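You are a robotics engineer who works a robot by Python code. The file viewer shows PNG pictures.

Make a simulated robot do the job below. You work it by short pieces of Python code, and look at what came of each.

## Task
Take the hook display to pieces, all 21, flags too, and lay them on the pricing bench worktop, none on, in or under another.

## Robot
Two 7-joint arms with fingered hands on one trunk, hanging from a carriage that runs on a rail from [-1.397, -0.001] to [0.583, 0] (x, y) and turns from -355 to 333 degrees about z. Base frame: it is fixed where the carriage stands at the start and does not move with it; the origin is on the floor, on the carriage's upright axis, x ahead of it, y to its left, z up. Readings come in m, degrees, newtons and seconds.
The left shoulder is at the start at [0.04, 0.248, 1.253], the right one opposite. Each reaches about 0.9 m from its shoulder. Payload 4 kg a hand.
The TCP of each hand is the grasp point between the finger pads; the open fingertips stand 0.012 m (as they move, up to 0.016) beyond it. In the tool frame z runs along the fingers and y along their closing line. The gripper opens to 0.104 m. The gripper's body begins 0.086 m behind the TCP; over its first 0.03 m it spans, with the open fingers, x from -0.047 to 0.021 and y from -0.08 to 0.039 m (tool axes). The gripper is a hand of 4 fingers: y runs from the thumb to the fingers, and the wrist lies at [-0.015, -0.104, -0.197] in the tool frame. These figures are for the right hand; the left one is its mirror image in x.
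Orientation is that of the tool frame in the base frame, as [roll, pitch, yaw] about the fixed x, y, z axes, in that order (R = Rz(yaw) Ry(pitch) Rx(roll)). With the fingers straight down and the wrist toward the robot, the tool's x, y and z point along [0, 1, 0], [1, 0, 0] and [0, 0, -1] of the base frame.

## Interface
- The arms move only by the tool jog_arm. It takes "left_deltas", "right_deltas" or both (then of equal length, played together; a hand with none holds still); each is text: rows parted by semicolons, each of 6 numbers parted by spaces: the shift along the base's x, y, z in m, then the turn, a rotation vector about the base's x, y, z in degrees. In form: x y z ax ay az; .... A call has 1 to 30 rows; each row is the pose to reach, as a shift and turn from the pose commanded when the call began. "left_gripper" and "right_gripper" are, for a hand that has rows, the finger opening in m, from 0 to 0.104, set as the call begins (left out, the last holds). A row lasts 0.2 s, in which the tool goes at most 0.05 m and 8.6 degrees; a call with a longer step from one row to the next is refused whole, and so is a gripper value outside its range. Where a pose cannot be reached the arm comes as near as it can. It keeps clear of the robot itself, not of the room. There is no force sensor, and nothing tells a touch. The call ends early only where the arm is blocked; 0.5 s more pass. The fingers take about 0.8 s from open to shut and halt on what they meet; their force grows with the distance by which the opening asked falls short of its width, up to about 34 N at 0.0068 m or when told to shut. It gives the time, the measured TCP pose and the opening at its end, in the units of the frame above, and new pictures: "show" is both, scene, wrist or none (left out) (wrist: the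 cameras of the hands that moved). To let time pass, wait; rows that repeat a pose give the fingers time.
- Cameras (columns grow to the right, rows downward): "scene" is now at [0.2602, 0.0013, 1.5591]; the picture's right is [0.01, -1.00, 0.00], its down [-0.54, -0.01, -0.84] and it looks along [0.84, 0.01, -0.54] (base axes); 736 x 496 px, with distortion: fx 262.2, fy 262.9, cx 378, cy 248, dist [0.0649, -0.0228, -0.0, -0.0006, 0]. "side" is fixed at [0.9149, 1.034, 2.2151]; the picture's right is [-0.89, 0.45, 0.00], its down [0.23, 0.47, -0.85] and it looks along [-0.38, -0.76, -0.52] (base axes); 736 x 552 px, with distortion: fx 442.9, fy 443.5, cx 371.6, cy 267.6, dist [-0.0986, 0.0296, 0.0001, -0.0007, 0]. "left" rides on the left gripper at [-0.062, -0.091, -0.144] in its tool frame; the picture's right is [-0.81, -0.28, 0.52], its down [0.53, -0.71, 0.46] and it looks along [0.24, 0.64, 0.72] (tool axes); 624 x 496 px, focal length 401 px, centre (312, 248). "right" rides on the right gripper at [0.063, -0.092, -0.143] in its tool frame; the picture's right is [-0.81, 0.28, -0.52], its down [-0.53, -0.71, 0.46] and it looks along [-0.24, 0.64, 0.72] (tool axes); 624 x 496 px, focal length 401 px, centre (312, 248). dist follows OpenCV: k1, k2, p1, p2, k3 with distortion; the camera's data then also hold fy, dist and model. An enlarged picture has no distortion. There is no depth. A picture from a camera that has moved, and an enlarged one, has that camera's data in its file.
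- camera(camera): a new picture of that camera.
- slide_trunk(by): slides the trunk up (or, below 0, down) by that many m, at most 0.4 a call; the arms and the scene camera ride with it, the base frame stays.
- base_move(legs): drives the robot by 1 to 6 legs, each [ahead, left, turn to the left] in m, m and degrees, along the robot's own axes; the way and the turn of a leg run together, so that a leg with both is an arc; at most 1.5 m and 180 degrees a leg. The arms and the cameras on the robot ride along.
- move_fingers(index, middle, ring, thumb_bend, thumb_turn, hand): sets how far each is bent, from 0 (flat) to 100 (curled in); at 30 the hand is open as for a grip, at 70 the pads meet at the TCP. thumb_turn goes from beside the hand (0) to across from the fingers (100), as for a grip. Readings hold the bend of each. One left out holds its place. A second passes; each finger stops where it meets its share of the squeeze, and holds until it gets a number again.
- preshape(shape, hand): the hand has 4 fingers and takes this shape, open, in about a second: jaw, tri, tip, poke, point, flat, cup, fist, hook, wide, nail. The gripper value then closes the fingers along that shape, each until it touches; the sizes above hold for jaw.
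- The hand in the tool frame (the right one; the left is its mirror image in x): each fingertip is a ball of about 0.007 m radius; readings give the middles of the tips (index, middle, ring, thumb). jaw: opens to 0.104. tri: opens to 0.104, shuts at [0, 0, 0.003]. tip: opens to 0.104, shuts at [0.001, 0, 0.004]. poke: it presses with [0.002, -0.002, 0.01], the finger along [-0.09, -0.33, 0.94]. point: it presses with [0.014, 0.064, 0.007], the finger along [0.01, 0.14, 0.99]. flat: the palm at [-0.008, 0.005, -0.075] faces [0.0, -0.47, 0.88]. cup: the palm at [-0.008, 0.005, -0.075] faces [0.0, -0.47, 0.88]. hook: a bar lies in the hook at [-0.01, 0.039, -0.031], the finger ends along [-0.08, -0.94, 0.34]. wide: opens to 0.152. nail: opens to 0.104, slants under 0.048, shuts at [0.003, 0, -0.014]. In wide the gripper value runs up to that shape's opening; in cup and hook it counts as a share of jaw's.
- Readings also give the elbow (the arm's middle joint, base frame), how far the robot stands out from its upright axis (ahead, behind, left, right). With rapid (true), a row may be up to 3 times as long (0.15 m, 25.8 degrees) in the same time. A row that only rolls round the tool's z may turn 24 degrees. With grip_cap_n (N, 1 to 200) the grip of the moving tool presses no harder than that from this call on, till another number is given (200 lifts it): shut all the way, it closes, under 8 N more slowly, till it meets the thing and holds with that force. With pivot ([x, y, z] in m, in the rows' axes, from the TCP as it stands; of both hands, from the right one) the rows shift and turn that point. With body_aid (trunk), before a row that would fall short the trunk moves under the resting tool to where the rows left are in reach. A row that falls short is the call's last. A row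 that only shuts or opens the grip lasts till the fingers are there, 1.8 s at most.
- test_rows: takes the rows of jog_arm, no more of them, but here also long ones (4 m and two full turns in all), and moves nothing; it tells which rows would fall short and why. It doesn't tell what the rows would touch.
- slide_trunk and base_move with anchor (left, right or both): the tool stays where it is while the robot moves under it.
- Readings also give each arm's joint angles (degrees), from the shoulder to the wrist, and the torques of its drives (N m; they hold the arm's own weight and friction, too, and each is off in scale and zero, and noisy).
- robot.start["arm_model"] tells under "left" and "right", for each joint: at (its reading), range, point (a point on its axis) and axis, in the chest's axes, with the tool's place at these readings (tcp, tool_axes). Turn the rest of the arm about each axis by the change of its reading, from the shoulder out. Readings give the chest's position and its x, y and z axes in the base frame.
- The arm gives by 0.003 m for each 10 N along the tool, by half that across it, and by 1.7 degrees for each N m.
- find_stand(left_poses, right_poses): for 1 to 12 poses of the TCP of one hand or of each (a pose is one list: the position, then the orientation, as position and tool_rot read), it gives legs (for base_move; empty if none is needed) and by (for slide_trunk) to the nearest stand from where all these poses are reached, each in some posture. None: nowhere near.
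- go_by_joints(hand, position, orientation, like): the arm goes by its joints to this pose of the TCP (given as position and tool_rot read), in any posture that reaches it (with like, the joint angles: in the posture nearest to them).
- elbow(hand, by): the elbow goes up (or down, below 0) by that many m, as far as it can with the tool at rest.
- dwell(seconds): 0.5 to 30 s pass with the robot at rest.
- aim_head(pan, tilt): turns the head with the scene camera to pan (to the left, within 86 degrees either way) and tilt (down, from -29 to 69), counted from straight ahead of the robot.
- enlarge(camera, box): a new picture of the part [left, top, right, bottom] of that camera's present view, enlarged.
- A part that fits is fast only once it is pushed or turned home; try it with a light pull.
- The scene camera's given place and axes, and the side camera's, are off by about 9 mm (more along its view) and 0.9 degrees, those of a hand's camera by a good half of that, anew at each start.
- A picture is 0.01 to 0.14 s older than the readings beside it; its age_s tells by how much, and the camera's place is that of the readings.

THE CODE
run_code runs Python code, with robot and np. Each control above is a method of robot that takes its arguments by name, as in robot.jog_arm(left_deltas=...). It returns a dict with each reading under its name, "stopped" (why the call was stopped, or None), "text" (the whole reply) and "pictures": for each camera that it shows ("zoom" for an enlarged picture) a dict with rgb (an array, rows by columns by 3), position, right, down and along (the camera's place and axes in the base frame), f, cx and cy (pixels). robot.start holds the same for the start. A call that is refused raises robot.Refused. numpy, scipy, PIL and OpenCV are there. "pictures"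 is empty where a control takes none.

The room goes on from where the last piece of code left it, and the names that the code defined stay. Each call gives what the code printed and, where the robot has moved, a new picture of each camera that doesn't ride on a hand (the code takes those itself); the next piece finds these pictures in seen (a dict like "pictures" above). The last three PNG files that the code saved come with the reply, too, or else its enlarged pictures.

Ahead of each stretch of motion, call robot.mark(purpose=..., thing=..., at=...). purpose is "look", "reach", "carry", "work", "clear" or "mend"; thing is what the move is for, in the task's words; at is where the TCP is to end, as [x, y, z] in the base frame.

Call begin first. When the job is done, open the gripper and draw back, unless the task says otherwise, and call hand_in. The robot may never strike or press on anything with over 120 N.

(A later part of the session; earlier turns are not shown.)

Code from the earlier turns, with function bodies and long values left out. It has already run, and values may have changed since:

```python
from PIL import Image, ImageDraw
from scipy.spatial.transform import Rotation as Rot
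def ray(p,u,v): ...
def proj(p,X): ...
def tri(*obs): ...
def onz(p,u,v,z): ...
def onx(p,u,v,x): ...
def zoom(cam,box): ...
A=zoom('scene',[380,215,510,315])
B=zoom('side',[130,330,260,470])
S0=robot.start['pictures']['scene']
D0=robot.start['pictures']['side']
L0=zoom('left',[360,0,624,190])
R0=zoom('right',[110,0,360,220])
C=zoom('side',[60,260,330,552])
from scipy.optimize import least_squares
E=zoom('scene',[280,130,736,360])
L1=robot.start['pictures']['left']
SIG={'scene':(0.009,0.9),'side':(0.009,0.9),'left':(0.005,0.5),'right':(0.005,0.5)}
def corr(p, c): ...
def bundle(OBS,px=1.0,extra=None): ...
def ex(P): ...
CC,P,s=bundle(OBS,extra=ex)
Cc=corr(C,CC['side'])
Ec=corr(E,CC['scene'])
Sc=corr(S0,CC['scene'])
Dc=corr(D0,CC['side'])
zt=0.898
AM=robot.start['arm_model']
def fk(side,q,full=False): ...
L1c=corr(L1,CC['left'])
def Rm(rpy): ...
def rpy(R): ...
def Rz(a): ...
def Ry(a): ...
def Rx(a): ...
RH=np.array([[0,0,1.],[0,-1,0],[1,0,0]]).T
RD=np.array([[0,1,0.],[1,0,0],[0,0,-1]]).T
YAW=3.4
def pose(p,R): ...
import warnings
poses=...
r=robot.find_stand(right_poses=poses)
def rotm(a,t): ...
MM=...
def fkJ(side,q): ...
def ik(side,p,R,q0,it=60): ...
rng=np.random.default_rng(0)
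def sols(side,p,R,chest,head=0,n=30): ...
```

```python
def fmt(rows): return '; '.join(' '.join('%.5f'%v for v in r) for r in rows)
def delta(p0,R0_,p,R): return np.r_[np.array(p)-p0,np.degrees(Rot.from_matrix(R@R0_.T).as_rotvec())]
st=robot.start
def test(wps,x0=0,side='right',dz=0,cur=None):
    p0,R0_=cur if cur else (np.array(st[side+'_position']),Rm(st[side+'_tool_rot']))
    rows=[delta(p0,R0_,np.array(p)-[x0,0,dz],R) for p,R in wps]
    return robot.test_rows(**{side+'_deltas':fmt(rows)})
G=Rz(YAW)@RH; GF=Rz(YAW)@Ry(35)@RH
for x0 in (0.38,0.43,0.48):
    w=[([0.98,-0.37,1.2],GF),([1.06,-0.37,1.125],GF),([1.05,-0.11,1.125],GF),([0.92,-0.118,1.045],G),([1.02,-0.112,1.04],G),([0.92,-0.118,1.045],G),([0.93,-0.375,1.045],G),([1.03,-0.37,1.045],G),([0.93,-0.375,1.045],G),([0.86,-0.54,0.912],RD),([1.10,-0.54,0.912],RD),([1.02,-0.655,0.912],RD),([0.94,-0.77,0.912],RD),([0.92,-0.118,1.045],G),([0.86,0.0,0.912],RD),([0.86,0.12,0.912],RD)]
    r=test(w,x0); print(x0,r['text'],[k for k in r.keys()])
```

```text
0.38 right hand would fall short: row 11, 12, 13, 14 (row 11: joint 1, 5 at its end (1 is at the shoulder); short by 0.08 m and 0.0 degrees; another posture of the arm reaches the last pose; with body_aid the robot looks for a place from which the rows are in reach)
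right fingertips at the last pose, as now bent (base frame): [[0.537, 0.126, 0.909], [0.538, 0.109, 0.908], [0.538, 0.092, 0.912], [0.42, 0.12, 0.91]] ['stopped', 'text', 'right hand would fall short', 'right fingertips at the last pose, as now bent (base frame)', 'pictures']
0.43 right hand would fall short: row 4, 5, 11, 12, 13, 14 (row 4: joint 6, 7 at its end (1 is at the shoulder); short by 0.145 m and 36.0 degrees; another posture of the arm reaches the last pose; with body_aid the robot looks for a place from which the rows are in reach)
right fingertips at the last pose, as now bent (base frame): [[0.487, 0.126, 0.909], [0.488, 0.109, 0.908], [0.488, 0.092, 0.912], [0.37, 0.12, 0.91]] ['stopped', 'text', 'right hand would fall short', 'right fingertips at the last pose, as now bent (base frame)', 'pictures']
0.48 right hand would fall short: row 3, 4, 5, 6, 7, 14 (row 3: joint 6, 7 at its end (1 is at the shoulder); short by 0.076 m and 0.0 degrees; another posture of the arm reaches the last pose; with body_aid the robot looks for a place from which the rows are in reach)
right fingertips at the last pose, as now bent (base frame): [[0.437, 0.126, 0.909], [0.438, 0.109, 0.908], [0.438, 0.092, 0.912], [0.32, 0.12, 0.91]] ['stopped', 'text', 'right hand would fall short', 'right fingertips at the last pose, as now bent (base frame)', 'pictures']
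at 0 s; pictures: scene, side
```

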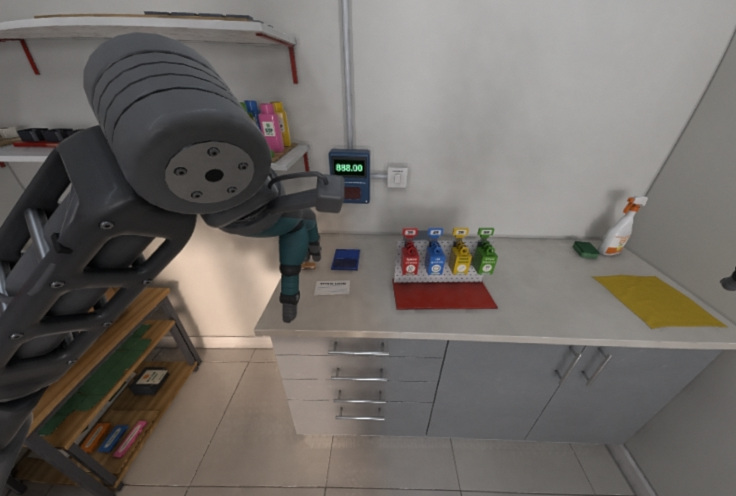

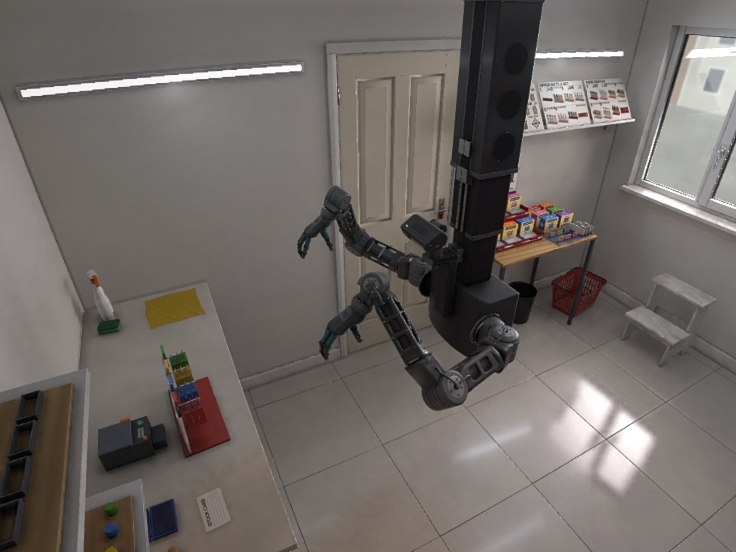

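```python
def swivel(side,q):
    pos,Rt,J,pts=fkJ(side,q); S=pts[1];El=pts[3];W=pts[5]
    n=(W-S)/np.linalg.norm(W-S); d=np.array([0,0,-1.]); u=d-n*(d@n); u/=np.linalg.norm(u); v=np.cross(n,u)*(1 if side=='left' else -1)
    e=El-S; return np.degrees(np.arctan2(e@v,e@u))
def iks(side,p,R,q0,sw,it=80):
    q=np.array(q0,float)
    for k in range(it):
        pos,Rt,J,pts=fkJ(side,q); s0=swivel(side,q)
        Js=np.array([(swivel(side,q+0.1*np.eye(7)[i])-s0)/0.1 if i<4 else 0 for i in range(7)])
        e=np.r_[p-pos,0.3*Rot.from_matrix(R@Rt.T).as_rotvec(),0.2*np.radians(sw-s0)]; J=np.vstack([J[:3],0.3*J[3:],0.2*Js])
        if np.linalg.norm(e)<3e-4: return q,True,pts
        dq=np.degrees(J.T@np.linalg.solve(J@J.T+2e-5*np.eye(7),e)); dq*=min(1,20/np.abs(dq).max()); q=q+dq
    return q,False,pts
def wrap(a): return (a+180)%360-180
def branch(q,sgn):
    q=q.copy()
    if np.sign(q[5])!=sgn: q[4]+=180;q[5]*=-1;q[6]+=180
    return wrap(q)
print('start swivel',swivel('right',st['right_joint angles']))
ch=np.array([0.40,0,1.253])
items={'flagG':([1.06,-0.37,1.125],GF),'flagR':([1.05,-0.11,1.125],GF),'Rout':([0.92,-0.118,1.045],G),'Rin':([1.02,-0.112,1.04],G),'Gout':([0.93,-0.375,1.045],G),'Gin':([1.03,-0.37,1.045],G)}
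PD=Ry(90)@RH
for a in (0,30,60,90):
    items['near%d'%a]=([0.87,-0.54,0.912],Rz(a)@PD); items['far%d'%a]=([1.0,-0.65,0.912],Rz(a)@PD); items['left%d'%a]=([0.87,0.05,0.912],Rz(a)@PD)
for n,(p,R) in items.items():
    s=n.ljust(8)
    for sw in (15,40,70):
        q,ok,pts=iks('right',np.array(p)-ch,R,[20,30,-20,100,80,60,-20],sw)
        s+=' | %s %s'%(branch(q,1).round(0).astype(int) if ok else 'x',(pts[3]+ch).round(2))
    print(s)
```

```text
start swivel 49.87157153345235
flagG    | [ 30  14  -5 108 157  87 -79] [ 0.62 -0.33  0.99] | [ 35  35 -21 108 172  92 -60] [ 0.62 -0.42  1.05] | [  56   55  -53  108 -168   91  -37] [ 0.62 -0.5   1.15]
flagR    | [ 38  -6 -32  97 136 102 -63] [ 0.66 -0.2   1.02] | [ 50   9 -48  97 158 112 -48] [ 0.7  -0.28  1.06] | [  71   21  -73   97 -172  114  -24] [ 0.74 -0.34  1.16]
Rout     | [  7  11 -47 114 105  86 -21] [ 0.5  -0.29  0.94] | [ 26  23 -65 114 121 104 -13] [ 0.59 -0.35  0.98] | [ 54  28 -93 114 146 122   5] [ 0.68 -0.37  1.08]
Rin      | [ 17   3 -40  97 108  77 -18] [ 0.56 -0.25  0.95] | [ 32  16 -59  97 125  93 -10] [ 0.62 -0.31  0.99] | [ 55  23 -86  97 149 108   6] [ 0.7  -0.35  1.08]
Gout     | [-15  12   1 126 124  44 -29] [ 0.39 -0.32  0.94] | [-13  35 -10 126 128  62 -13] [ 0.41 -0.43  0.98] | [  2  61 -34 126 138  81   5] [ 0.47 -0.52  1.08]
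Gin      | [  3  13  -4 108 125  45 -29] [ 0.49 -0.32  0.94] | [  8  33 -20 108 131  61 -14] [ 0.51 -0.42  0.98] | [ 28  54 -50 108 144  77   5] [ 0.55 -0.5   1.08]
near0    | [  14   19   15  101  158  106 -117] [ 0.54 -0.36  0.97] | [  11   39    1  101 -179  110  -98] [ 0.52 -0.45  1.01] | [  17   62  -22  101 -152  104  -75] [ 0.52 -0.53  1.11]
far0     | [  45   28    6   51  161   85 -114] [ 0.66 -0.4   1.07] | [  46   39  -17   51 -177   87 -104] [ 0.65 -0.45  1.1 ] | [  57   50  -51   51 -150   83  -92] [ 0.64 -0.48  1.15]
left0    | [ 38 -21 -46  68 165 134 -54] [ 0.64 -0.11  1.03] | [  50  -12  -63   68 -161  134  -35] [ 0.69 -0.15  1.06] | [  67   -7  -85   68 -125  124  -19] [ 0.73 -0.18  1.13]
near30   | [   7   18   22  109  172   92 -143] [ 0.5  -0.36  0.95] | [   0   38   12  109 -172   92 -124] [ 0.47 -0.45  1.  ] | [  -4   63   -2  109 -153   85 -102] [ 0.46 -0.54  1.1 ]
far30    | [  35   29   14   64  174   75 -145] [ 0.62 -0.41  1.04] | [  34   43   -6   64 -168   75 -132] [ 0.6  -0.47  1.07] | [  44   58  -39   64 -146   69 -117] [ 0.59 -0.51  1.13]
left30   | [ 31 -15 -50  83 155 124 -84] [ 0.61 -0.14  1.  ] | [  45   -6  -66   83 -174  127  -64] [ 0.68 -0.19  1.04] | [  65   -1  -87   83 -139  119  -43] [ 0.74 -0.21  1.12]
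near60   | [   4   19   30  109 -167   84 -174] [ 0.49 -0.37  0.95] | [  -7   38   21  109 -155   78 -156] [ 0.44 -0.46  1.  ] | [ -19   62   15  109 -143   66 -135] [ 0.42 -0.54  1.1 ]
far60    | [  32   32   19   65 -165   69  180] [ 0.61 -0.43  1.04] | [  29   46    0   65 -148   64 -167] [ 0.58 -0.48  1.07] | [  36   62  -31   65 -129   54 -154] [ 0.56 -0.53  1.13]
left60   | [  25   -8  -51   97  156  110 -109] [ 0.59 -0.18  0.97] | [  41    2  -66   97 -179  114  -90] [ 0.66 -0.23  1.02] | [  64    8  -87   97 -150  108  -68] [ 0.73 -0.26  1.11]
near90   | [   6   22   35  103 -146   87  154] [ 0.49 -0.39  0.96] | [  -7   39   27  103 -132   74  168] [ 0.44 -0.46  1.01] | [ -22   62   21  103 -118   56 -178] [ 0.41 -0.54  1.11]
far90    | [  37   37   19   52 -143   71  142] [ 0.62 -0.45  1.07] | [  35   48   -1   52 -123   64  150] [ 0.59 -0.49  1.09] | [ 42  61 -34  52 -99  52 156] [ 0.57 -0.52  1.14]
left90   | [  21   -1  -48  106  167   96 -135] [ 0.57 -0.22  0.96] | [  38   11  -63  106 -175   97 -116] [ 0.65 -0.28  1.  ] | [  62   17  -86  106 -154   91  -94] [ 0.72 -0.32  1.11]
at 0 s; pictures: none, as the robot has not moved
```

```python
def Gp(a): return Rz(YAW)@Ry(a)@RH
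def Pl(a,yaw=90): return Rz(yaw)@Ry(90+a)@RH
for pit in (8,14):
  for x0 in (0.38,0.42,0.46):
    for dz in (-0.05,0.0,0.06):
        g=Gp(pit); pl=Pl(pit)
        Gin=([1.03,-0.37,1.04],g);Gout=([0.935,-0.375,1.05],g);Rin=([1.02,-0.112,1.04],g);Rout=([0.92,-0.118,1.05],g)
        w=[([1.06,-0.37,1.125],GF),([0.87,-0.37,0.91],Pl(35)),([1.05,-0.11,1.125],GF),([0.865,-0.11,0.91],Pl(35))]
        w1=w[:2]+[Gout,Gin,Gout,([1.10,-0.55,0.912],pl)]
        w2=w[2:]+[Rout,Rin,Rout,([1.02,-0.665,0.912],pl)]
        w3=[w[0],Gout,([0.93,-0.78,0.912],pl),Rout,([0.86,0.12,0.912],pl)]
        print(pit,x0,dz,[str(test(ww,x0,dz=dz)['right hand would fall short'])[:95] for ww in (w1,w2,w3)])
```

```text
Traceback (most recent call last):
  File "code12", line 13, in <module>
    print(pit,x0,dz,[str(test(ww,x0,dz=dz)['right hand would fall short'])[:95] for ww in (w1,w2,w3)])
                         ~~~~~~~~~~~~~~~~~^^^^^^^^^^^^^^^^^^^^^^^^^^^^^^^
KeyError: 'right hand would fall short'
at 0 s; pictures: scene, side
```

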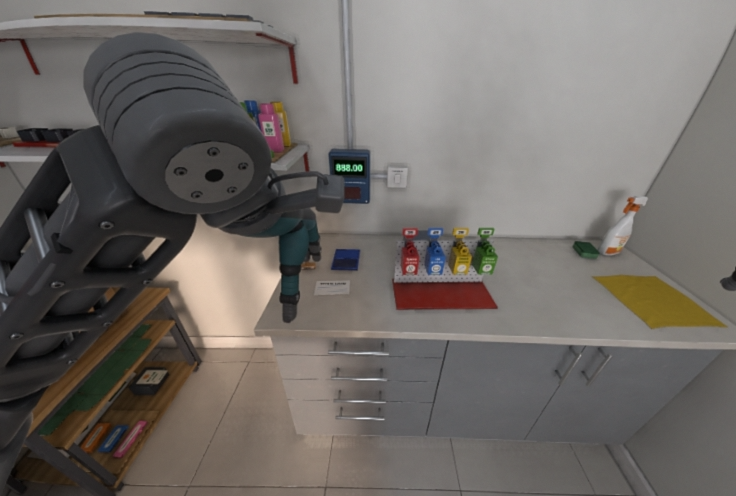

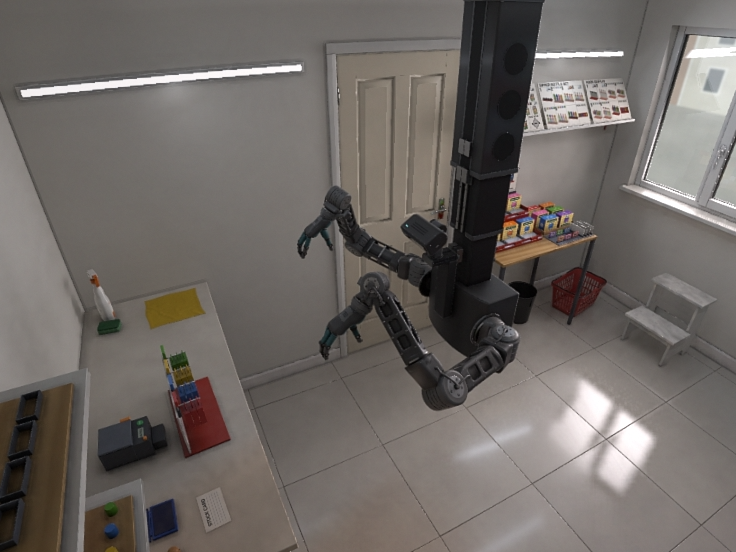

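```python
def tt(*a,**k):
    r=test(*a,**k); return str(r.get('right hand would fall short',r.get('left hand would fall short','ok')))[:85]
for pit in (8,14):
  for x0 in (0.38,0.42,0.46):
    for dz in (-0.05,0.0,0.06):
        g=Gp(pit); pl=Pl(pit)
        Gin=([1.03,-0.37,1.04],g);Gout=([0.935,-0.375,1.05],g);Rin=([1.02,-0.112,1.04],g);Rout=([0.92,-0.118,1.05],g)
        w=[([1.06,-0.37,1.125],GF),([0.87,-0.37,0.91],Pl(35)),([1.05,-0.11,1.125],GF),([0.865,-0.11,0.91],Pl(35))]
        w1=w[:2]+[Gout,Gin,Gout,([1.10,-0.55,0.912],pl)]
        w2=w[2:]+[Rout,Rin,Rout,([1.02,-0.665,0.912],pl)]
        w3=[w[0],Gout,([0.93,-0.78,0.912],pl),Rout,([0.86,0.12,0.912],pl)]
        print(pit,x0,dz,[tt(ww,x0,dz=dz) for ww in (w1,w2,w3)])
```

```text
8 0.38 -0.05 ['ok', 'ok', 'row 3, 4, 5 (row 3: joint 1, 5 at its end (1 is at the shoulder); short by 0.02 m and']
8 0.38 0.0 ['ok', 'ok', 'row 3, 4, 5 (row 3: joint 1, 5 at its end (1 is at the shoulder); short by 0.058 m an']
8 0.38 0.06 ['ok', 'ok', "row 3, 4, 5 (row 3: the arm can't take that pose from this posture; short by 0.159 m "]
8 0.42 -0.05 ['ok', 'row 3, 4, 5 (row 3: joint 6, 7 at its end (1 is at the shoulder); short by 0.047 m an', 'ok']
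8 0.42 0.0 ['ok', 'ok', 'row 3 (row 3: joint 1, 5 at its end (1 is at the shoulder); short by 0.019 m and 5.0 ']
8 0.42 0.06 ['ok', 'ok', 'row 3, 4 (row 3: joint 1 at its end (1 is at the shoulder); short by 0.059 m and 16.0']
8 0.46 -0.05 ['row 3 (row 3: joint 4 at its end (1 is at the shoulder); short by 0.119 m and 105.0 d', 'row 1, 3, 4, 5, 6 (row 1: joint 6, 7 at its end (1 is at the shoulder); short by 0.01', 'row 4, 5 (row 4: joint 4 at its end (1 is at the shoulder); short by 0.258 m and 45.0']
8 0.46 0.0 ['row 3 (row 3: joint 7 at its end (1 is at the shoulder); short by 0.033 m and 29.0 de', 'row 1, 3, 4, 5, 6 (row 1: joint 6, 7 at its end (1 is at the shoulder); short by 0.01', 'ok']
8 0.46 0.06 ['ok', 'row 1 (row 1: joint 6, 7 at its end (1 is at the shoulder); short by 0.017 m and 4.0 ', 'ok']
14 0.38 -0.05 ['ok', 'ok', 'ok']
14 0.38 0.0 ['ok', 'ok', 'row 3 (row 3: joint 1 at its end (1 is at the shoulder); short by 0.027 m and 7.0 deg']
14 0.38 0.06 ['ok', 'ok', 'ok']
14 0.42 -0.05 ['ok', 'row 3, 4, 5, 6 (row 3: joint 6, 7 at its end (1 is at the shoulder); short by 0.043 m', 'ok']
14 0.42 0.0 ['ok', 'row 3, 4 (row 3: joint 6, 7 at its end (1 is at the shoulder); short by 0.044 m and 3', 'row 4, 5 (row 4: joint 2, 5 at its end (1 is at the shoulder); short by 0.312 m and 5']
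14 0.42 0.06 ['ok', 'ok', 'row 3, 4 (row 3: joint 1, 5 at its end (1 is at the shoulder); short by 0.063 m and 1']
14 0.46 -0.05 ['row 3, 5 (row 3: joint 4 at its end (1 is at the shoulder); short by 0.112 m and 97.0', 'row 1, 3, 4, 5, 6 (row 1: joint 6, 7 at its end (1 is at the shoulder); short by 0.01', 'row 2, 4, 5 (row 2: joint 4, 7 at its end (1 is at the shoulder); short by 0.008 m an']
14 0.46 0.0 ['row 3 (row 3: joint 4, 7 at its end (1 is at the shoulder); short by 0.024 m and 22.0', 'row 1, 3, 4, 5, 6 (row 1: joint 6, 7 at its end (1 is at the shoulder); short by 0.01', 'ok']
14 0.46 0.06 ['ok', 'row 1, 3, 4 (row 1: joint 6, 7 at its end (1 is at the shoulder); short by 0.017 m an', 'row 3 (row 3: joint 1, 5 at its end (1 is at the shoulder); short by 0.021 m and 6.0 ']
at 0 s; pictures: scene, side
```

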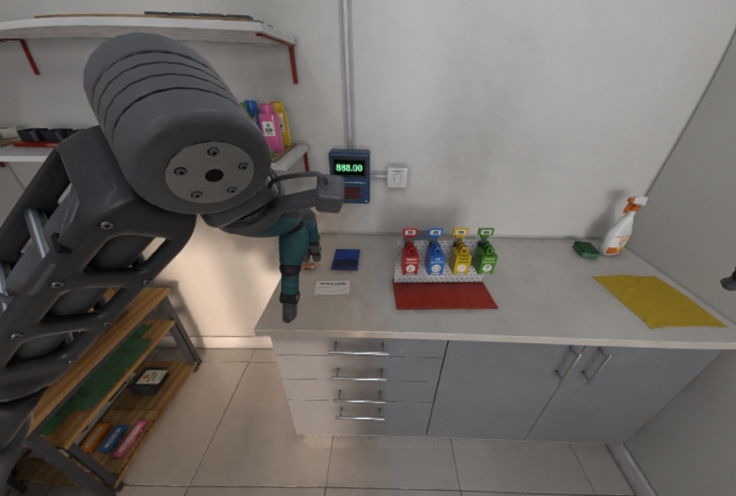

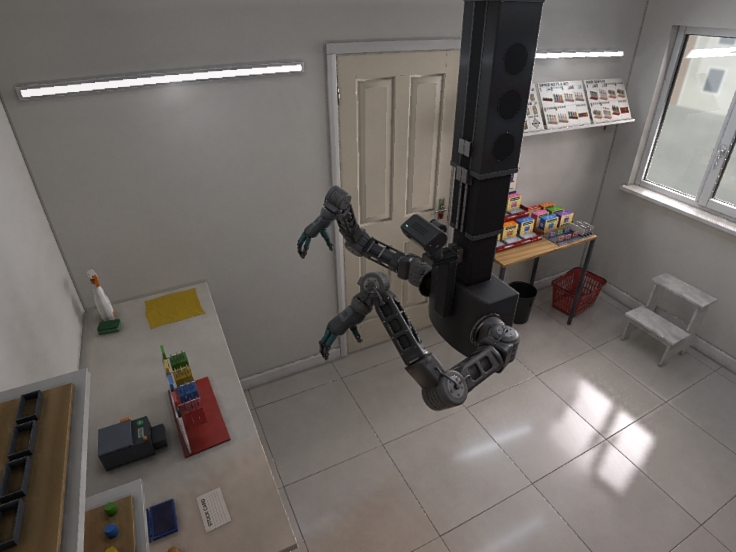

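```python
robot.mark(purpose='reach',thing='hook display',at=[0.826,-0.381,1.383])
r=robot.base_move(legs=[[0.39,0,0]]); print(r['text'])
robot.mark(purpose='look',thing='hook display',at=list(map(float,r['right_position'])))
r=robot.aim_head(pan=-28,tilt=52); print(r['text'])
last=r
S2=r['pictures']['scene']
R2=robot.camera(camera='right')['pictures']['right']; L2=robot.camera(camera='left')['pictures']['left']
Image.fromarray(R2['rgb']).save('r.png'); Image.fromarray(L2['rgb']).save('l.png')
```

```text
t: 2.8
left_position: [0.9332, 0.0942, 1.3292]
left_tool_rot: [-180.0, 0.0, 89.7]
left_gripper_width: 0.1034
left_shape: jaw
left_bend: [30.0, 30.0, 30.0, 30.0, 97.0]
left_fingertips: [[-0.0063, 0.0578, 0.0036], [0.0114, 0.0589, 0.0044], [0.0279, 0.0595, 0.0001], [-0.0009, -0.0587, 0.0012]]
left_joint angles: [92.8, 23.0, -48.6, 94.9, 57.8, -115.2, 52.9]
left_joint torques: [12.39, 0.14, 6.69, 0.6, -0.16, 0.34, -0.11]
left_elbow: [0.7367, 0.356, 1.2898]
right_position: [0.825, -0.3823, 1.3831]
right_tool_rot: [179.9, 0.0, 89.7]
right_gripper_width: 0.1035
right_shape: jaw
right_bend: [30.0, 30.0, 30.0, 30.0, 97.0]
right_fingertips: [[0.0057, 0.0583, 0.0038], [-0.0111, 0.0582, 0.0042], [-0.028, 0.0582, -0.0001], [-0.0002, -0.0591, 0.0019]]
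right_joint angles: [94.7, 65.7, -37.0, 104.6, 82.6, -115.2, 31.2]
right_joint torques: [9.45, -0.48, 4.68, -0.23, -0.31, 0.61, 0.07]
right_elbow: [0.5764, -0.5351, 1.2879]
trunk travel left (down, up): [-0.375, 0.388]
robot x, y, heading: [0.3866, -0.0022, 0.0]
stands out: [0.619, 0.094, 0.434, 0.615]
chest position: [0.3899, -0.001, 1.2534]
chest axes: [[1.0, -0.0028, 0.0002], [0.0028, 1.0, 0.0], [-0.0002, 0.0, 1.0]]
head pan, tilt: [0.8, 32.4]
t: 4.1
left_position: [0.9335, 0.0943, 1.3291]
left_tool_rot: [-180.0, 0.0, 89.8]
left_gripper_width: 0.1034
left_shape: jaw
left_bend: [30.0, 30.0, 30.0, 30.0, 97.0]
left_fingertips: [[-0.0063, 0.0578, 0.0036], [0.0114, 0.0589, 0.0044], [0.0279, 0.0595, 0.0001], [-0.0009, -0.0587, 0.0012]]
left_joint angles: [92.8, 23.0, -48.6, 94.9, 57.8, -115.2, 52.9]
left_joint torques: [12.78, 0.49, 6.47, 0.34, -0.2, 0.37, -0.08]
left_elbow: [0.7367, 0.356, 1.2898]
right_position: [0.8253, -0.3823, 1.3829]
right_tool_rot: [179.9, 0.0, 89.7]
right_gripper_width: 0.1035
right_shape: jaw
right_bend: [30.0, 30.0, 30.0, 30.0, 97.0]
right_fingertips: [[0.0057, 0.0583, 0.0038], [-0.0111, 0.0582, 0.0042], [-0.028, 0.0582, -0.0001], [-0.0002, -0.0591, 0.0019]]
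right_joint angles: [94.7, 65.7, -37.0, 104.6, 82.6, -115.2, 31.2]
right_joint torques: [9.86, -0.86, 4.7, -0.25, -0.29, 0.62, 0.08]
right_elbow: [0.5769, -0.5363, 1.2895]
trunk travel left (down, up): [-0.375, 0.388]
robot x, y, heading: [0.3871, -0.0022, 0.0]
stands out: [0.619, 0.094, 0.434, 0.615]
chest position: [0.3902, -0.001, 1.2534]
chest axes: [[1.0, -0.0028, 0.0], [0.0028, 1.0, 0.0], [0.0, 0.0, 1.0]]
head pan, tilt: [-28.1, 52.0]
at 4 s; pictures: scene, side, r.png, l.png
```

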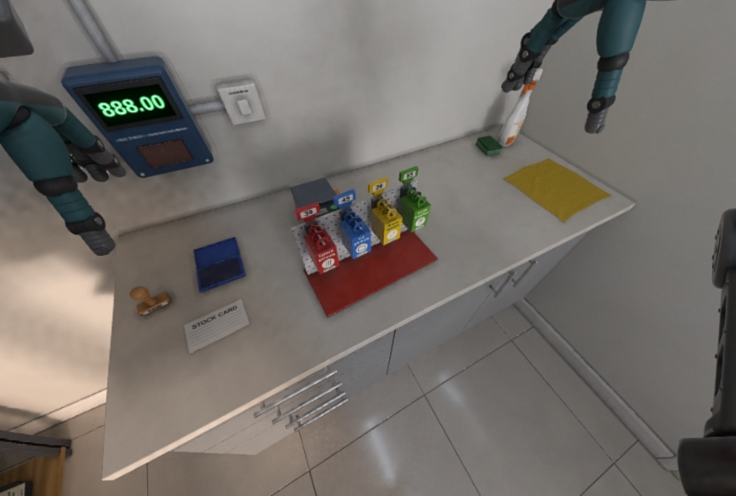

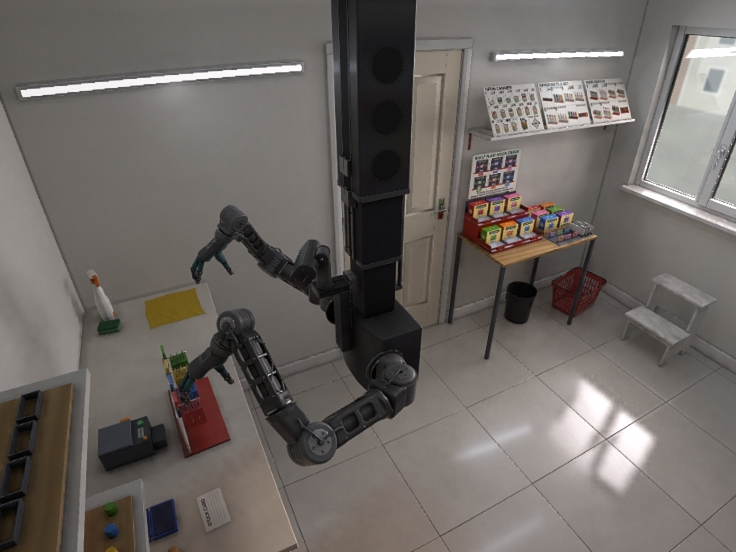

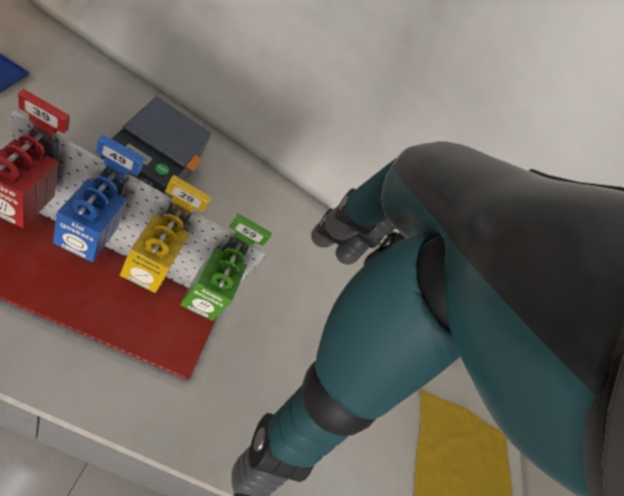

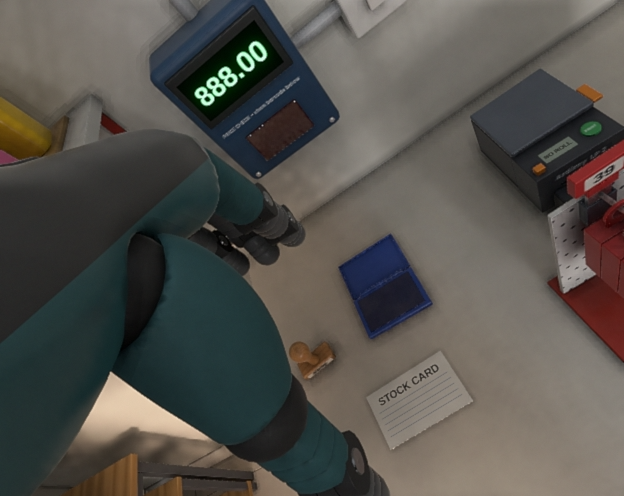

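```python
A2=zoom('scene',[285,160,445,320]); R2z=zoom('right',[0,80,280,330]); L2z=zoom('left',[524,150,624,310])
```

```text
at 4 s; pictures: 094_zoom.png, 095_zoom.png, 096_zoom.png
```

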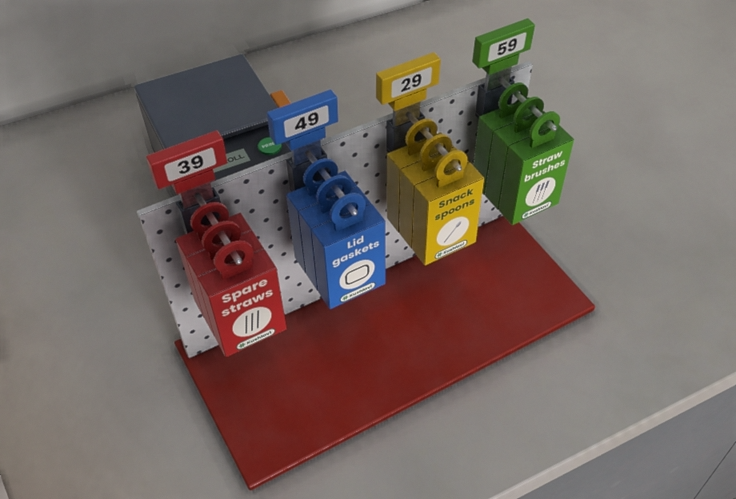

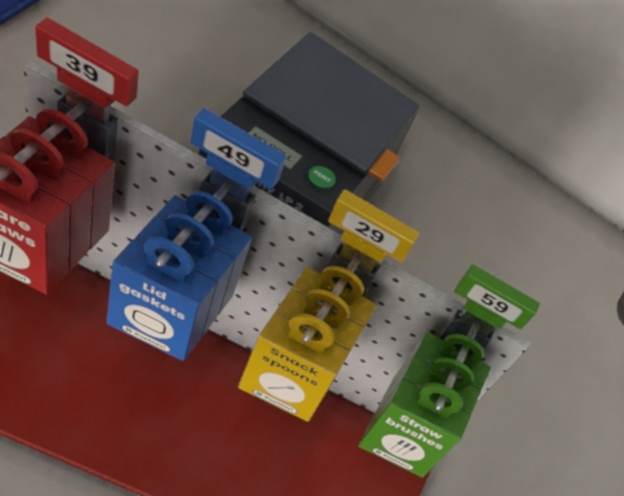

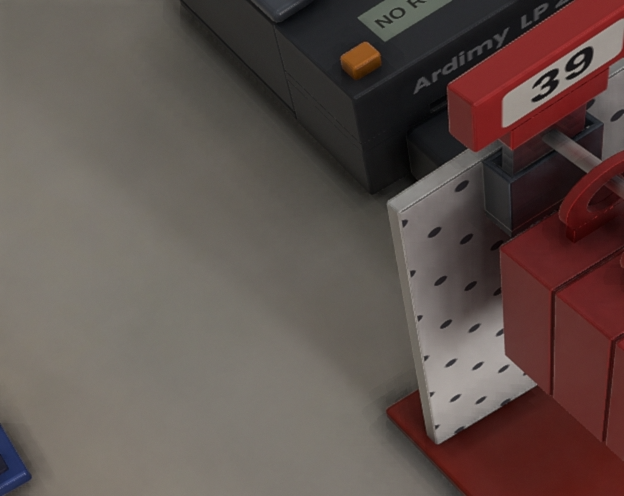

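```python
A3=zoom('scene',[288,185,378,275]); R3z=zoom('right',[170,190,290,330]); R4z=zoom('right',[0,80,160,240])
```

```text
at 4 s; pictures: 097_zoom.png, 098_zoom.png, 099_zoom.png
```

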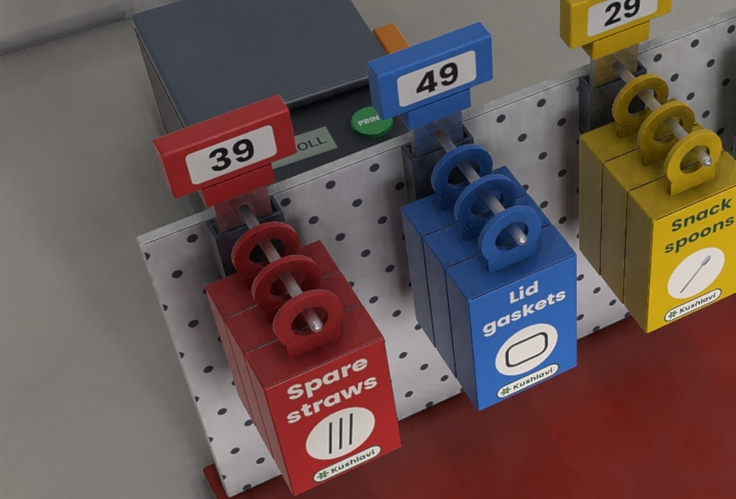

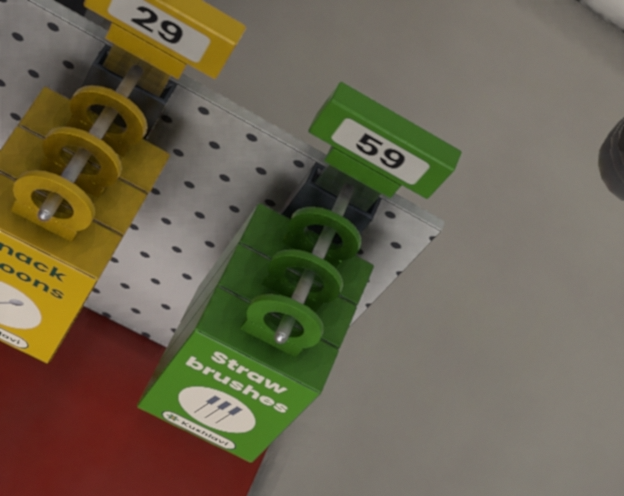

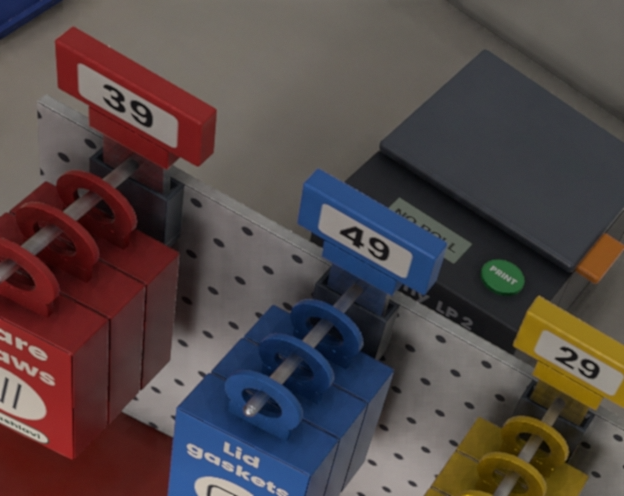

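```python
# model parameters, display frame: u into the board, v left, w up (absolute z)
PAR=dict(ox=1.055,oy=-0.24,yaw=3.4,s=0.0855,bw=0.17,bz=1.091,pz=0.905,pu0=-0.135,pu1=0.02,pw=0.175,
 fw=0.026,fu0=-0.011,fu1=0.001,fz0=1.117,fz1=1.139,ru1=-0.08,rz1=1.1,ru0=-0.007,rz0=1.094,kw=0.025,ku0=-0.082,ku1=-0.018,kz0=1.004,kz1=1.077,kzb=1.073,ku0b=-0.082,sw=0.015,su=-0.012,sz1=1.085,sz0=1.06)
def world(m,u,v,w): return np.array([m['ox'],m['oy'],0])+Rz(m['yaw'])@np.array([u,v,w])
COL={'R':1.5,'B':0.5,'Y':-0.5,'G':-1.5}
def feat(m,n):
    t=n.split('.'); k=t[0]
    sg=lambda c:1 if c=='L' else -1
    if k=='base': return world(m,m['pu0'] if t[1][0]=='F' else m['pu1'],sg(t[1][1])*m['pw'],m['pz'])
    if k=='board': return world(m,0,sg(t[1][1])*m['bw'],m['bz'] if t[1][0]=='T' else m['pz'])
    v=COL[t[1]]*m['s']; c=t[2]
    if k=='flag': return world(m,m['fu0'] if c[1]=='F' else m['fu1'],v+sg(c[2])*m['fw'],m['fz1'] if c[0]=='T' else m['fz0'])
    if k=='rod': return world(m,m['ru1'],v,m['rz1']) if c=='tip' else world(m,m['ru0'],v,m['rz0'])
    if k=='sock': return world(m,m['su'] if c[1]=='F' else 0,v+sg(c[2])*m['sw'],m['sz1'] if c[0]=='T' else m['sz0'])
    if k=='pack':
        v+=sg(c[2])*m['kw']
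        if c[:2]=='TF': return world(m,m['ku0'],v,m['kz1'])
        if c[:2]=='BF': return world(m,m['ku0b'],v,m['kz0'])
        if c[:2]=='TB': return world(m,m['ku1'],v,m['kzb'])
        if c[:2]=='BB': return world(m,m['ku1']+m['ku0b']-m['ku0'],v,m['kzb']+m['kz0']-m['kz1'])
VIEWS=[]
def addview(cam,stand,p,px,txt):
    o=[]
    for it in txt.split(';'):
        n,u,v=it.split(); o.append((n,float(u),float(v)))
    VIEWS.append((cam,stand,p,px,o))
addview('scene',0,A,1.5,'base.FL 128 466;base.FR 629 458;base.BL 108 320;rod.R.tip 208 179;rod.B.tip 342 179;rod.Y.tip 473 178;rod.G.tip 600 177;board.TL 131 127;board.TR 610 126;board.BL 116 336;board.BR 552 331;pack.R.BFL 160 300;pack.R.BFR 232 299;pack.R.TFL 167 211;pack.R.TFR 243 210;pack.B.BFL 286 299;pack.B.BFR 358 298;pack.Y.BFL 411 298;pack.Y.BFR 482 297;pack.G.BFL 535 297;pack.G.BFR 604 295;flag.R.TFL 160 71;flag.R.BFR 234 102;flag.G.TFR 615 70;flag.G.BFL 532 101')
addview('side',0,B,1.5,'base.FL 508 417;base.FR 426 178;base.BL 331 491;rod.R.tip 394 259;rod.B.tip 375 196;rod.Y.tip 358 137;rod.G.tip 342 84;board.BL 355 473;pack.R.BFL 420 353;pack.R.TFL 404 299')
addview('left',0,L0,1.5,'base.FL 245 408;base.BL 133 300;rod.R.tip 174 109;rod.B.tip 300 11;board.TL 62 119;board.BL 149 309;board.BR 548 12;pack.R.BFL 186 253;pack.R.BFR 249 206;pack.R.TFL 154 161;pack.R.TFR 221 116;pack.B.BFL 299 169;pack.B.BFR 367 118;pack.Y.BFL 419 78;pack.Y.BFR 492 24')
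addview('right',0,R0,1.5,'base.FL 52 265;base.FR 405 475;rod.R.tip 193 75;rod.B.tip 297 146;rod.Y.tip 393 212;rod.G.tip 483 274;board.TL 187 13;board.TR 536 259;board.BL 134 188;board.BR 440 383;pack.R.BFL 134 156;pack.R.BFR 190 192;pack.R.TFL 156 79;pack.R.TFR 214 117;pack.B.BFL 229 217;pack.B.BFR 282 252;pack.Y.BFL 322 277;pack.Y.BFR 371 309;pack.G.BFL 408 334;pack.G.BFR 454 364')
addview('scene',1,A2,1.5,'base.FL 250 486;base.FR 595 305;base.BL 175 342;board.TL 138 213;board.TR 532 66;rod.G.tip 554 128;pack.G.BFL 513 225;pack.G.BFR 559 202;pack.G.TFR 574 140;flag.G.TFR 535 25;flag.G.BFL 478 69')
addview('scene',1,A3,2,'flag.R.TBL 154 139;flag.R.TFL 161 152;flag.R.TFR 289 109;flag.R.TBR 280 96;flag.R.BFL 173 198;flag.R.BFR 296 153;flag.B.TBL 368 62;flag.B.TFL 379 76;flag.B.TFR 491 36;flag.B.TBR 479 23;flag.B.BFL 382 119;flag.B.BFR 492 79;rod.R.tip 318 326;rod.B.tip 522 240;rod.Y.tip 707 160;rod.R.root 243 208;rod.B.root 440 135;rod.Y.root 618 66;pack.R.TFL 263 389;pack.R.TFR 384 337;pack.R.BFL 294 494;pack.R.BFR 401 446;pack.R.TBL 205 287;pack.B.TFL 471 299;pack.B.TFR 577 254;pack.B.BFL 478 409;pack.B.BFR 576 366;pack.B.TBL 402 209;pack.Y.TFL 654 220;pack.Y.BFL 647 332;pack.Y.TBL 581 132;board.TL 140 246')
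addview('right',1,R4z,2,'flag.R.TFL 56 40;flag.R.TBL 72 28;flag.R.TBR 216 108;flag.R.TFR 201 121;flag.R.BFR 198 166;flag.R.BFL 58 86;flag.B.TFL 303 183;flag.B.TBL 317 170;flag.B.TBR 446 240;flag.B.TFR 434 254;flag.B.BFR 421 293;flag.B.BFL 298 224;rod.B.tip 251 410;rod.B.root 357 284;rod.R.root 134 163;pack.R.TFR 72 354;pack.R.BFR 73 457;pack.R.TBR 178 252;pack.R.BBR 170 360;pack.B.TFL 177 408;pack.B.TBL 274 307;pack.B.TBR 392 372;board.TL 38 103')
addview('right',1,R3z,2,'flag.G.TBL 341 82;flag.G.TFL 331 97;flag.G.TBR 461 151;flag.G.TFR 452 168;flag.G.BFR 428 198;flag.G.BFL 308 131;rod.G.tip 281 339;rod.G.root 349 187;rod.Y.tip 44 215;rod.Y.root 138 68;pack.G.TFL 194 331;pack.G.TFR 321 393;pack.G.BFL 138 406;pack.G.BFR 252 461;pack.G.TBL 259 204;pack.G.TBR 373 265;pack.Y.TFR 96 279;pack.Y.BFR 48 362;pack.Y.TBR 169 153;board.TR 440 231')
addview('right',1,R2,0.8,'base.FR 188 378')
addview('left',1,L2z,2.5,'flag.R.TFL 468 100;flag.R.TBL 449 86;flag.R.BFL 473 151;flag.R.BBL 450 133;rod.R.root 548 136;pack.R.TBL 501 246;pack.R.BBL 506 353;board.TL 399 212;board.BL 436 444;base.BL 387 410;sock.R.TFL 509 182;sock.R.TFR 603 124;sock.R.BFL 511 233;sock.R.TBL 483 164')
def fitmodel(PAR,verbose=True):
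    names=list(PAR); cams=list(SIG); nV=len(VIEWS)
    def unpack(x):
        m=dict(zip(names,x[:len(names)])); k=len(names)
        cc={c:x[k+6*i:k+6*i+6] for i,c in enumerate(cams)}; k+=24
        return m,cc,x[k:k+3],x[k+3:].reshape(nV,6)
    def res(x,det=False):
        m,cc,s0,pv=unpack(x); r=[];D=[]
        r+=list((x[:len(names)]-np.array([PAR[n] for n in names]))/np.array([5 if n=='yaw' else 0.03 for n in names]))
        for c in cams:
            r+=list(cc[c][:3]/(SIG[c][0]/1.5)); r+=list(cc[c][3:]/np.radians(SIG[c][1]/1.5))
        r+=list(s0/[0.002,0.002,0.25]); r+=list((pv[:,:3]/0.0005).ravel()); r+=list((pv[:,3:]/np.radians(0.06)).ravel())
        for (cam,stand,p,px,o),e in zip(VIEWS,pv):
            X=np.array([feat(m,n) for n,u,v in o])
            if stand==0 and cam!='side': X=X@Rz(s0[2]).T+[s0[0],s0[1],0]
            d=np.atleast_2d(proj(corr(p,cc[cam]+e),X))-np.array([[u,v] for n,u,v in o]); r+=list((d/px).ravel()); D.append(d)
        return D if det else np.array(r)
    x0=np.r_[[PAR[n] for n in names],np.zeros(27+6*nV)]
    s=least_squares(res,x0,loss='soft_l1',x_scale='jac'); m,cc,s0,pv=unpack(s.x)
    sd=np.sqrt(np.diag(np.linalg.inv(s.jac.T@s.jac)))
    if verbose:
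        print({n:round(float(v),4) for n,v in m.items()}); print('sd',{n:round(float(v),4) for n,v in zip(names,sd) if n in('ox','oy','yaw','pz','fz1')},s0)
        for c in cams: print(c,cc[c][:3],np.degrees(cc[c][3:]))
        for V,d in zip(VIEWS,res(s.x,True)):
            print(V[0],V[1],'rms %.1f'%np.sqrt((d**2).mean()),[(o[0],e.round(0).tolist()) for o,e in zip(V[4],d) if np.linalg.norm(e)>2.5*V[3]])
    return m,cc
M,CC=fitmodel(PAR)
```

```text
{'ox': 1.0565, 'oy': -0.239, 'yaw': 3.1375, 's': 0.0858, 'bw': 0.1692, 'bz': 1.0922, 'pz': 0.908, 'pu0': -0.1353, 'pu1': 0.0215, 'pw': 0.1734, 'fw': 0.0245, 'fu0': -0.0115, 'fu1': -0.0033, 'fz0': 1.1206, 'fz1': 1.1436, 'ru1': -0.0797, 'rz1': 1.1019, 'ru0': -0.0083, 'rz0': 1.0991, 'kw': 0.0244, 'ku0': -0.0795, 'ku1': -0.0194, 'kz0': 1.0061, 'kz1': 1.0792, 'kzb': 1.0775, 'ku0b': -0.0797, 'sw': 0.0142, 'su': -0.0109, 'sz1': 1.0914, 'sz0': 1.0627}
sd {'ox': 0.003, 'oy': 0.0029, 'yaw': 0.2006, 'pz': 0.0043, 'fz1': 0.0036} [-0.0006 -0.0005 -0.0293]
scene [0.0044 0.0021 0.0071] [ 0.1761  0.8718 -0.9553]
side [0.0002 0.0003 0.0012] [ 0.1476  0.119  -0.1805]
left [-0.001   0.0007  0.0093] [0.1725 0.1398 0.0384]
right [ 0.0048 -0.0002 -0.0024] [ 0.1446 -0.512   0.4053]
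scene 0 rms 1.2 [('rod.G.tip', [5.0, 1.0])]
side 0 rms 1.0 []
left 0 rms 2.0 [('rod.B.tip', [4.0, -2.0]), ('pack.R.TFL', [-3.0, 7.0])]
right 0 rms 1.0 []
scene 1 rms 0.9 []
scene 1 rms 1.2 []
right 1 rms 1.3 []
right 1 rms 0.8 []
right 1 rms 0.9 []
left 1 rms 1.4 []
at 4 s; pictures: none, as the robot has not moved
```

```python
def flagC(c,m=None):
    m=m or M; return world(m,(m['fu0']+m['fu1'])/2,COL[c]*m['s'],(m['fz0']+m['fz1'])/2)
robot.mark(purpose='reach',thing='green flag',at=list(map(float,flagC('G'))))
r=robot.preshape(shape='tip',hand='right'); last=r
print({k:v for k,v in r.items() if k.startswith('right')})
R5=robot.camera(camera='right')['pictures']['right']; Image.fromarray(R5['rgb']).save('r.png')
Image.fromarray(zoom('scene',[470,0,680,150])['rgb']).save('a.png')
Image.fromarray(zoom('side',[175,200,265,295])['rgb']).save('b.png')
```

```text
{'right_position': [0.8252, -0.3823, 1.3829], 'right_tool_rot': [179.9, 0.0, 89.7], 'right_gripper_width': 0.0977, 'right_shape': 'tip', 'right_bend': [31.0, 90.0, 92.0, 30.0, 97.0], 'right_fingertips': [[-0.0005, 0.0585, 0.0026], [-0.0091, -0.0035, -0.0433], [-0.0245, -0.0079, -0.0506], [-0.0002, -0.0591, 0.0019]], 'right_joint angles': [94.7, 65.7, -37.0, 104.6, 82.6, -115.2, 31.2], 'right_joint torques': [9.98, -0.86, 4.71, -0.38, -0.28, 0.58, 0.06], 'right_elbow': [0.5769, -0.5363, 1.2895]}
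at 6 s; pictures: scene, side, r.png, a.png, b.png
```

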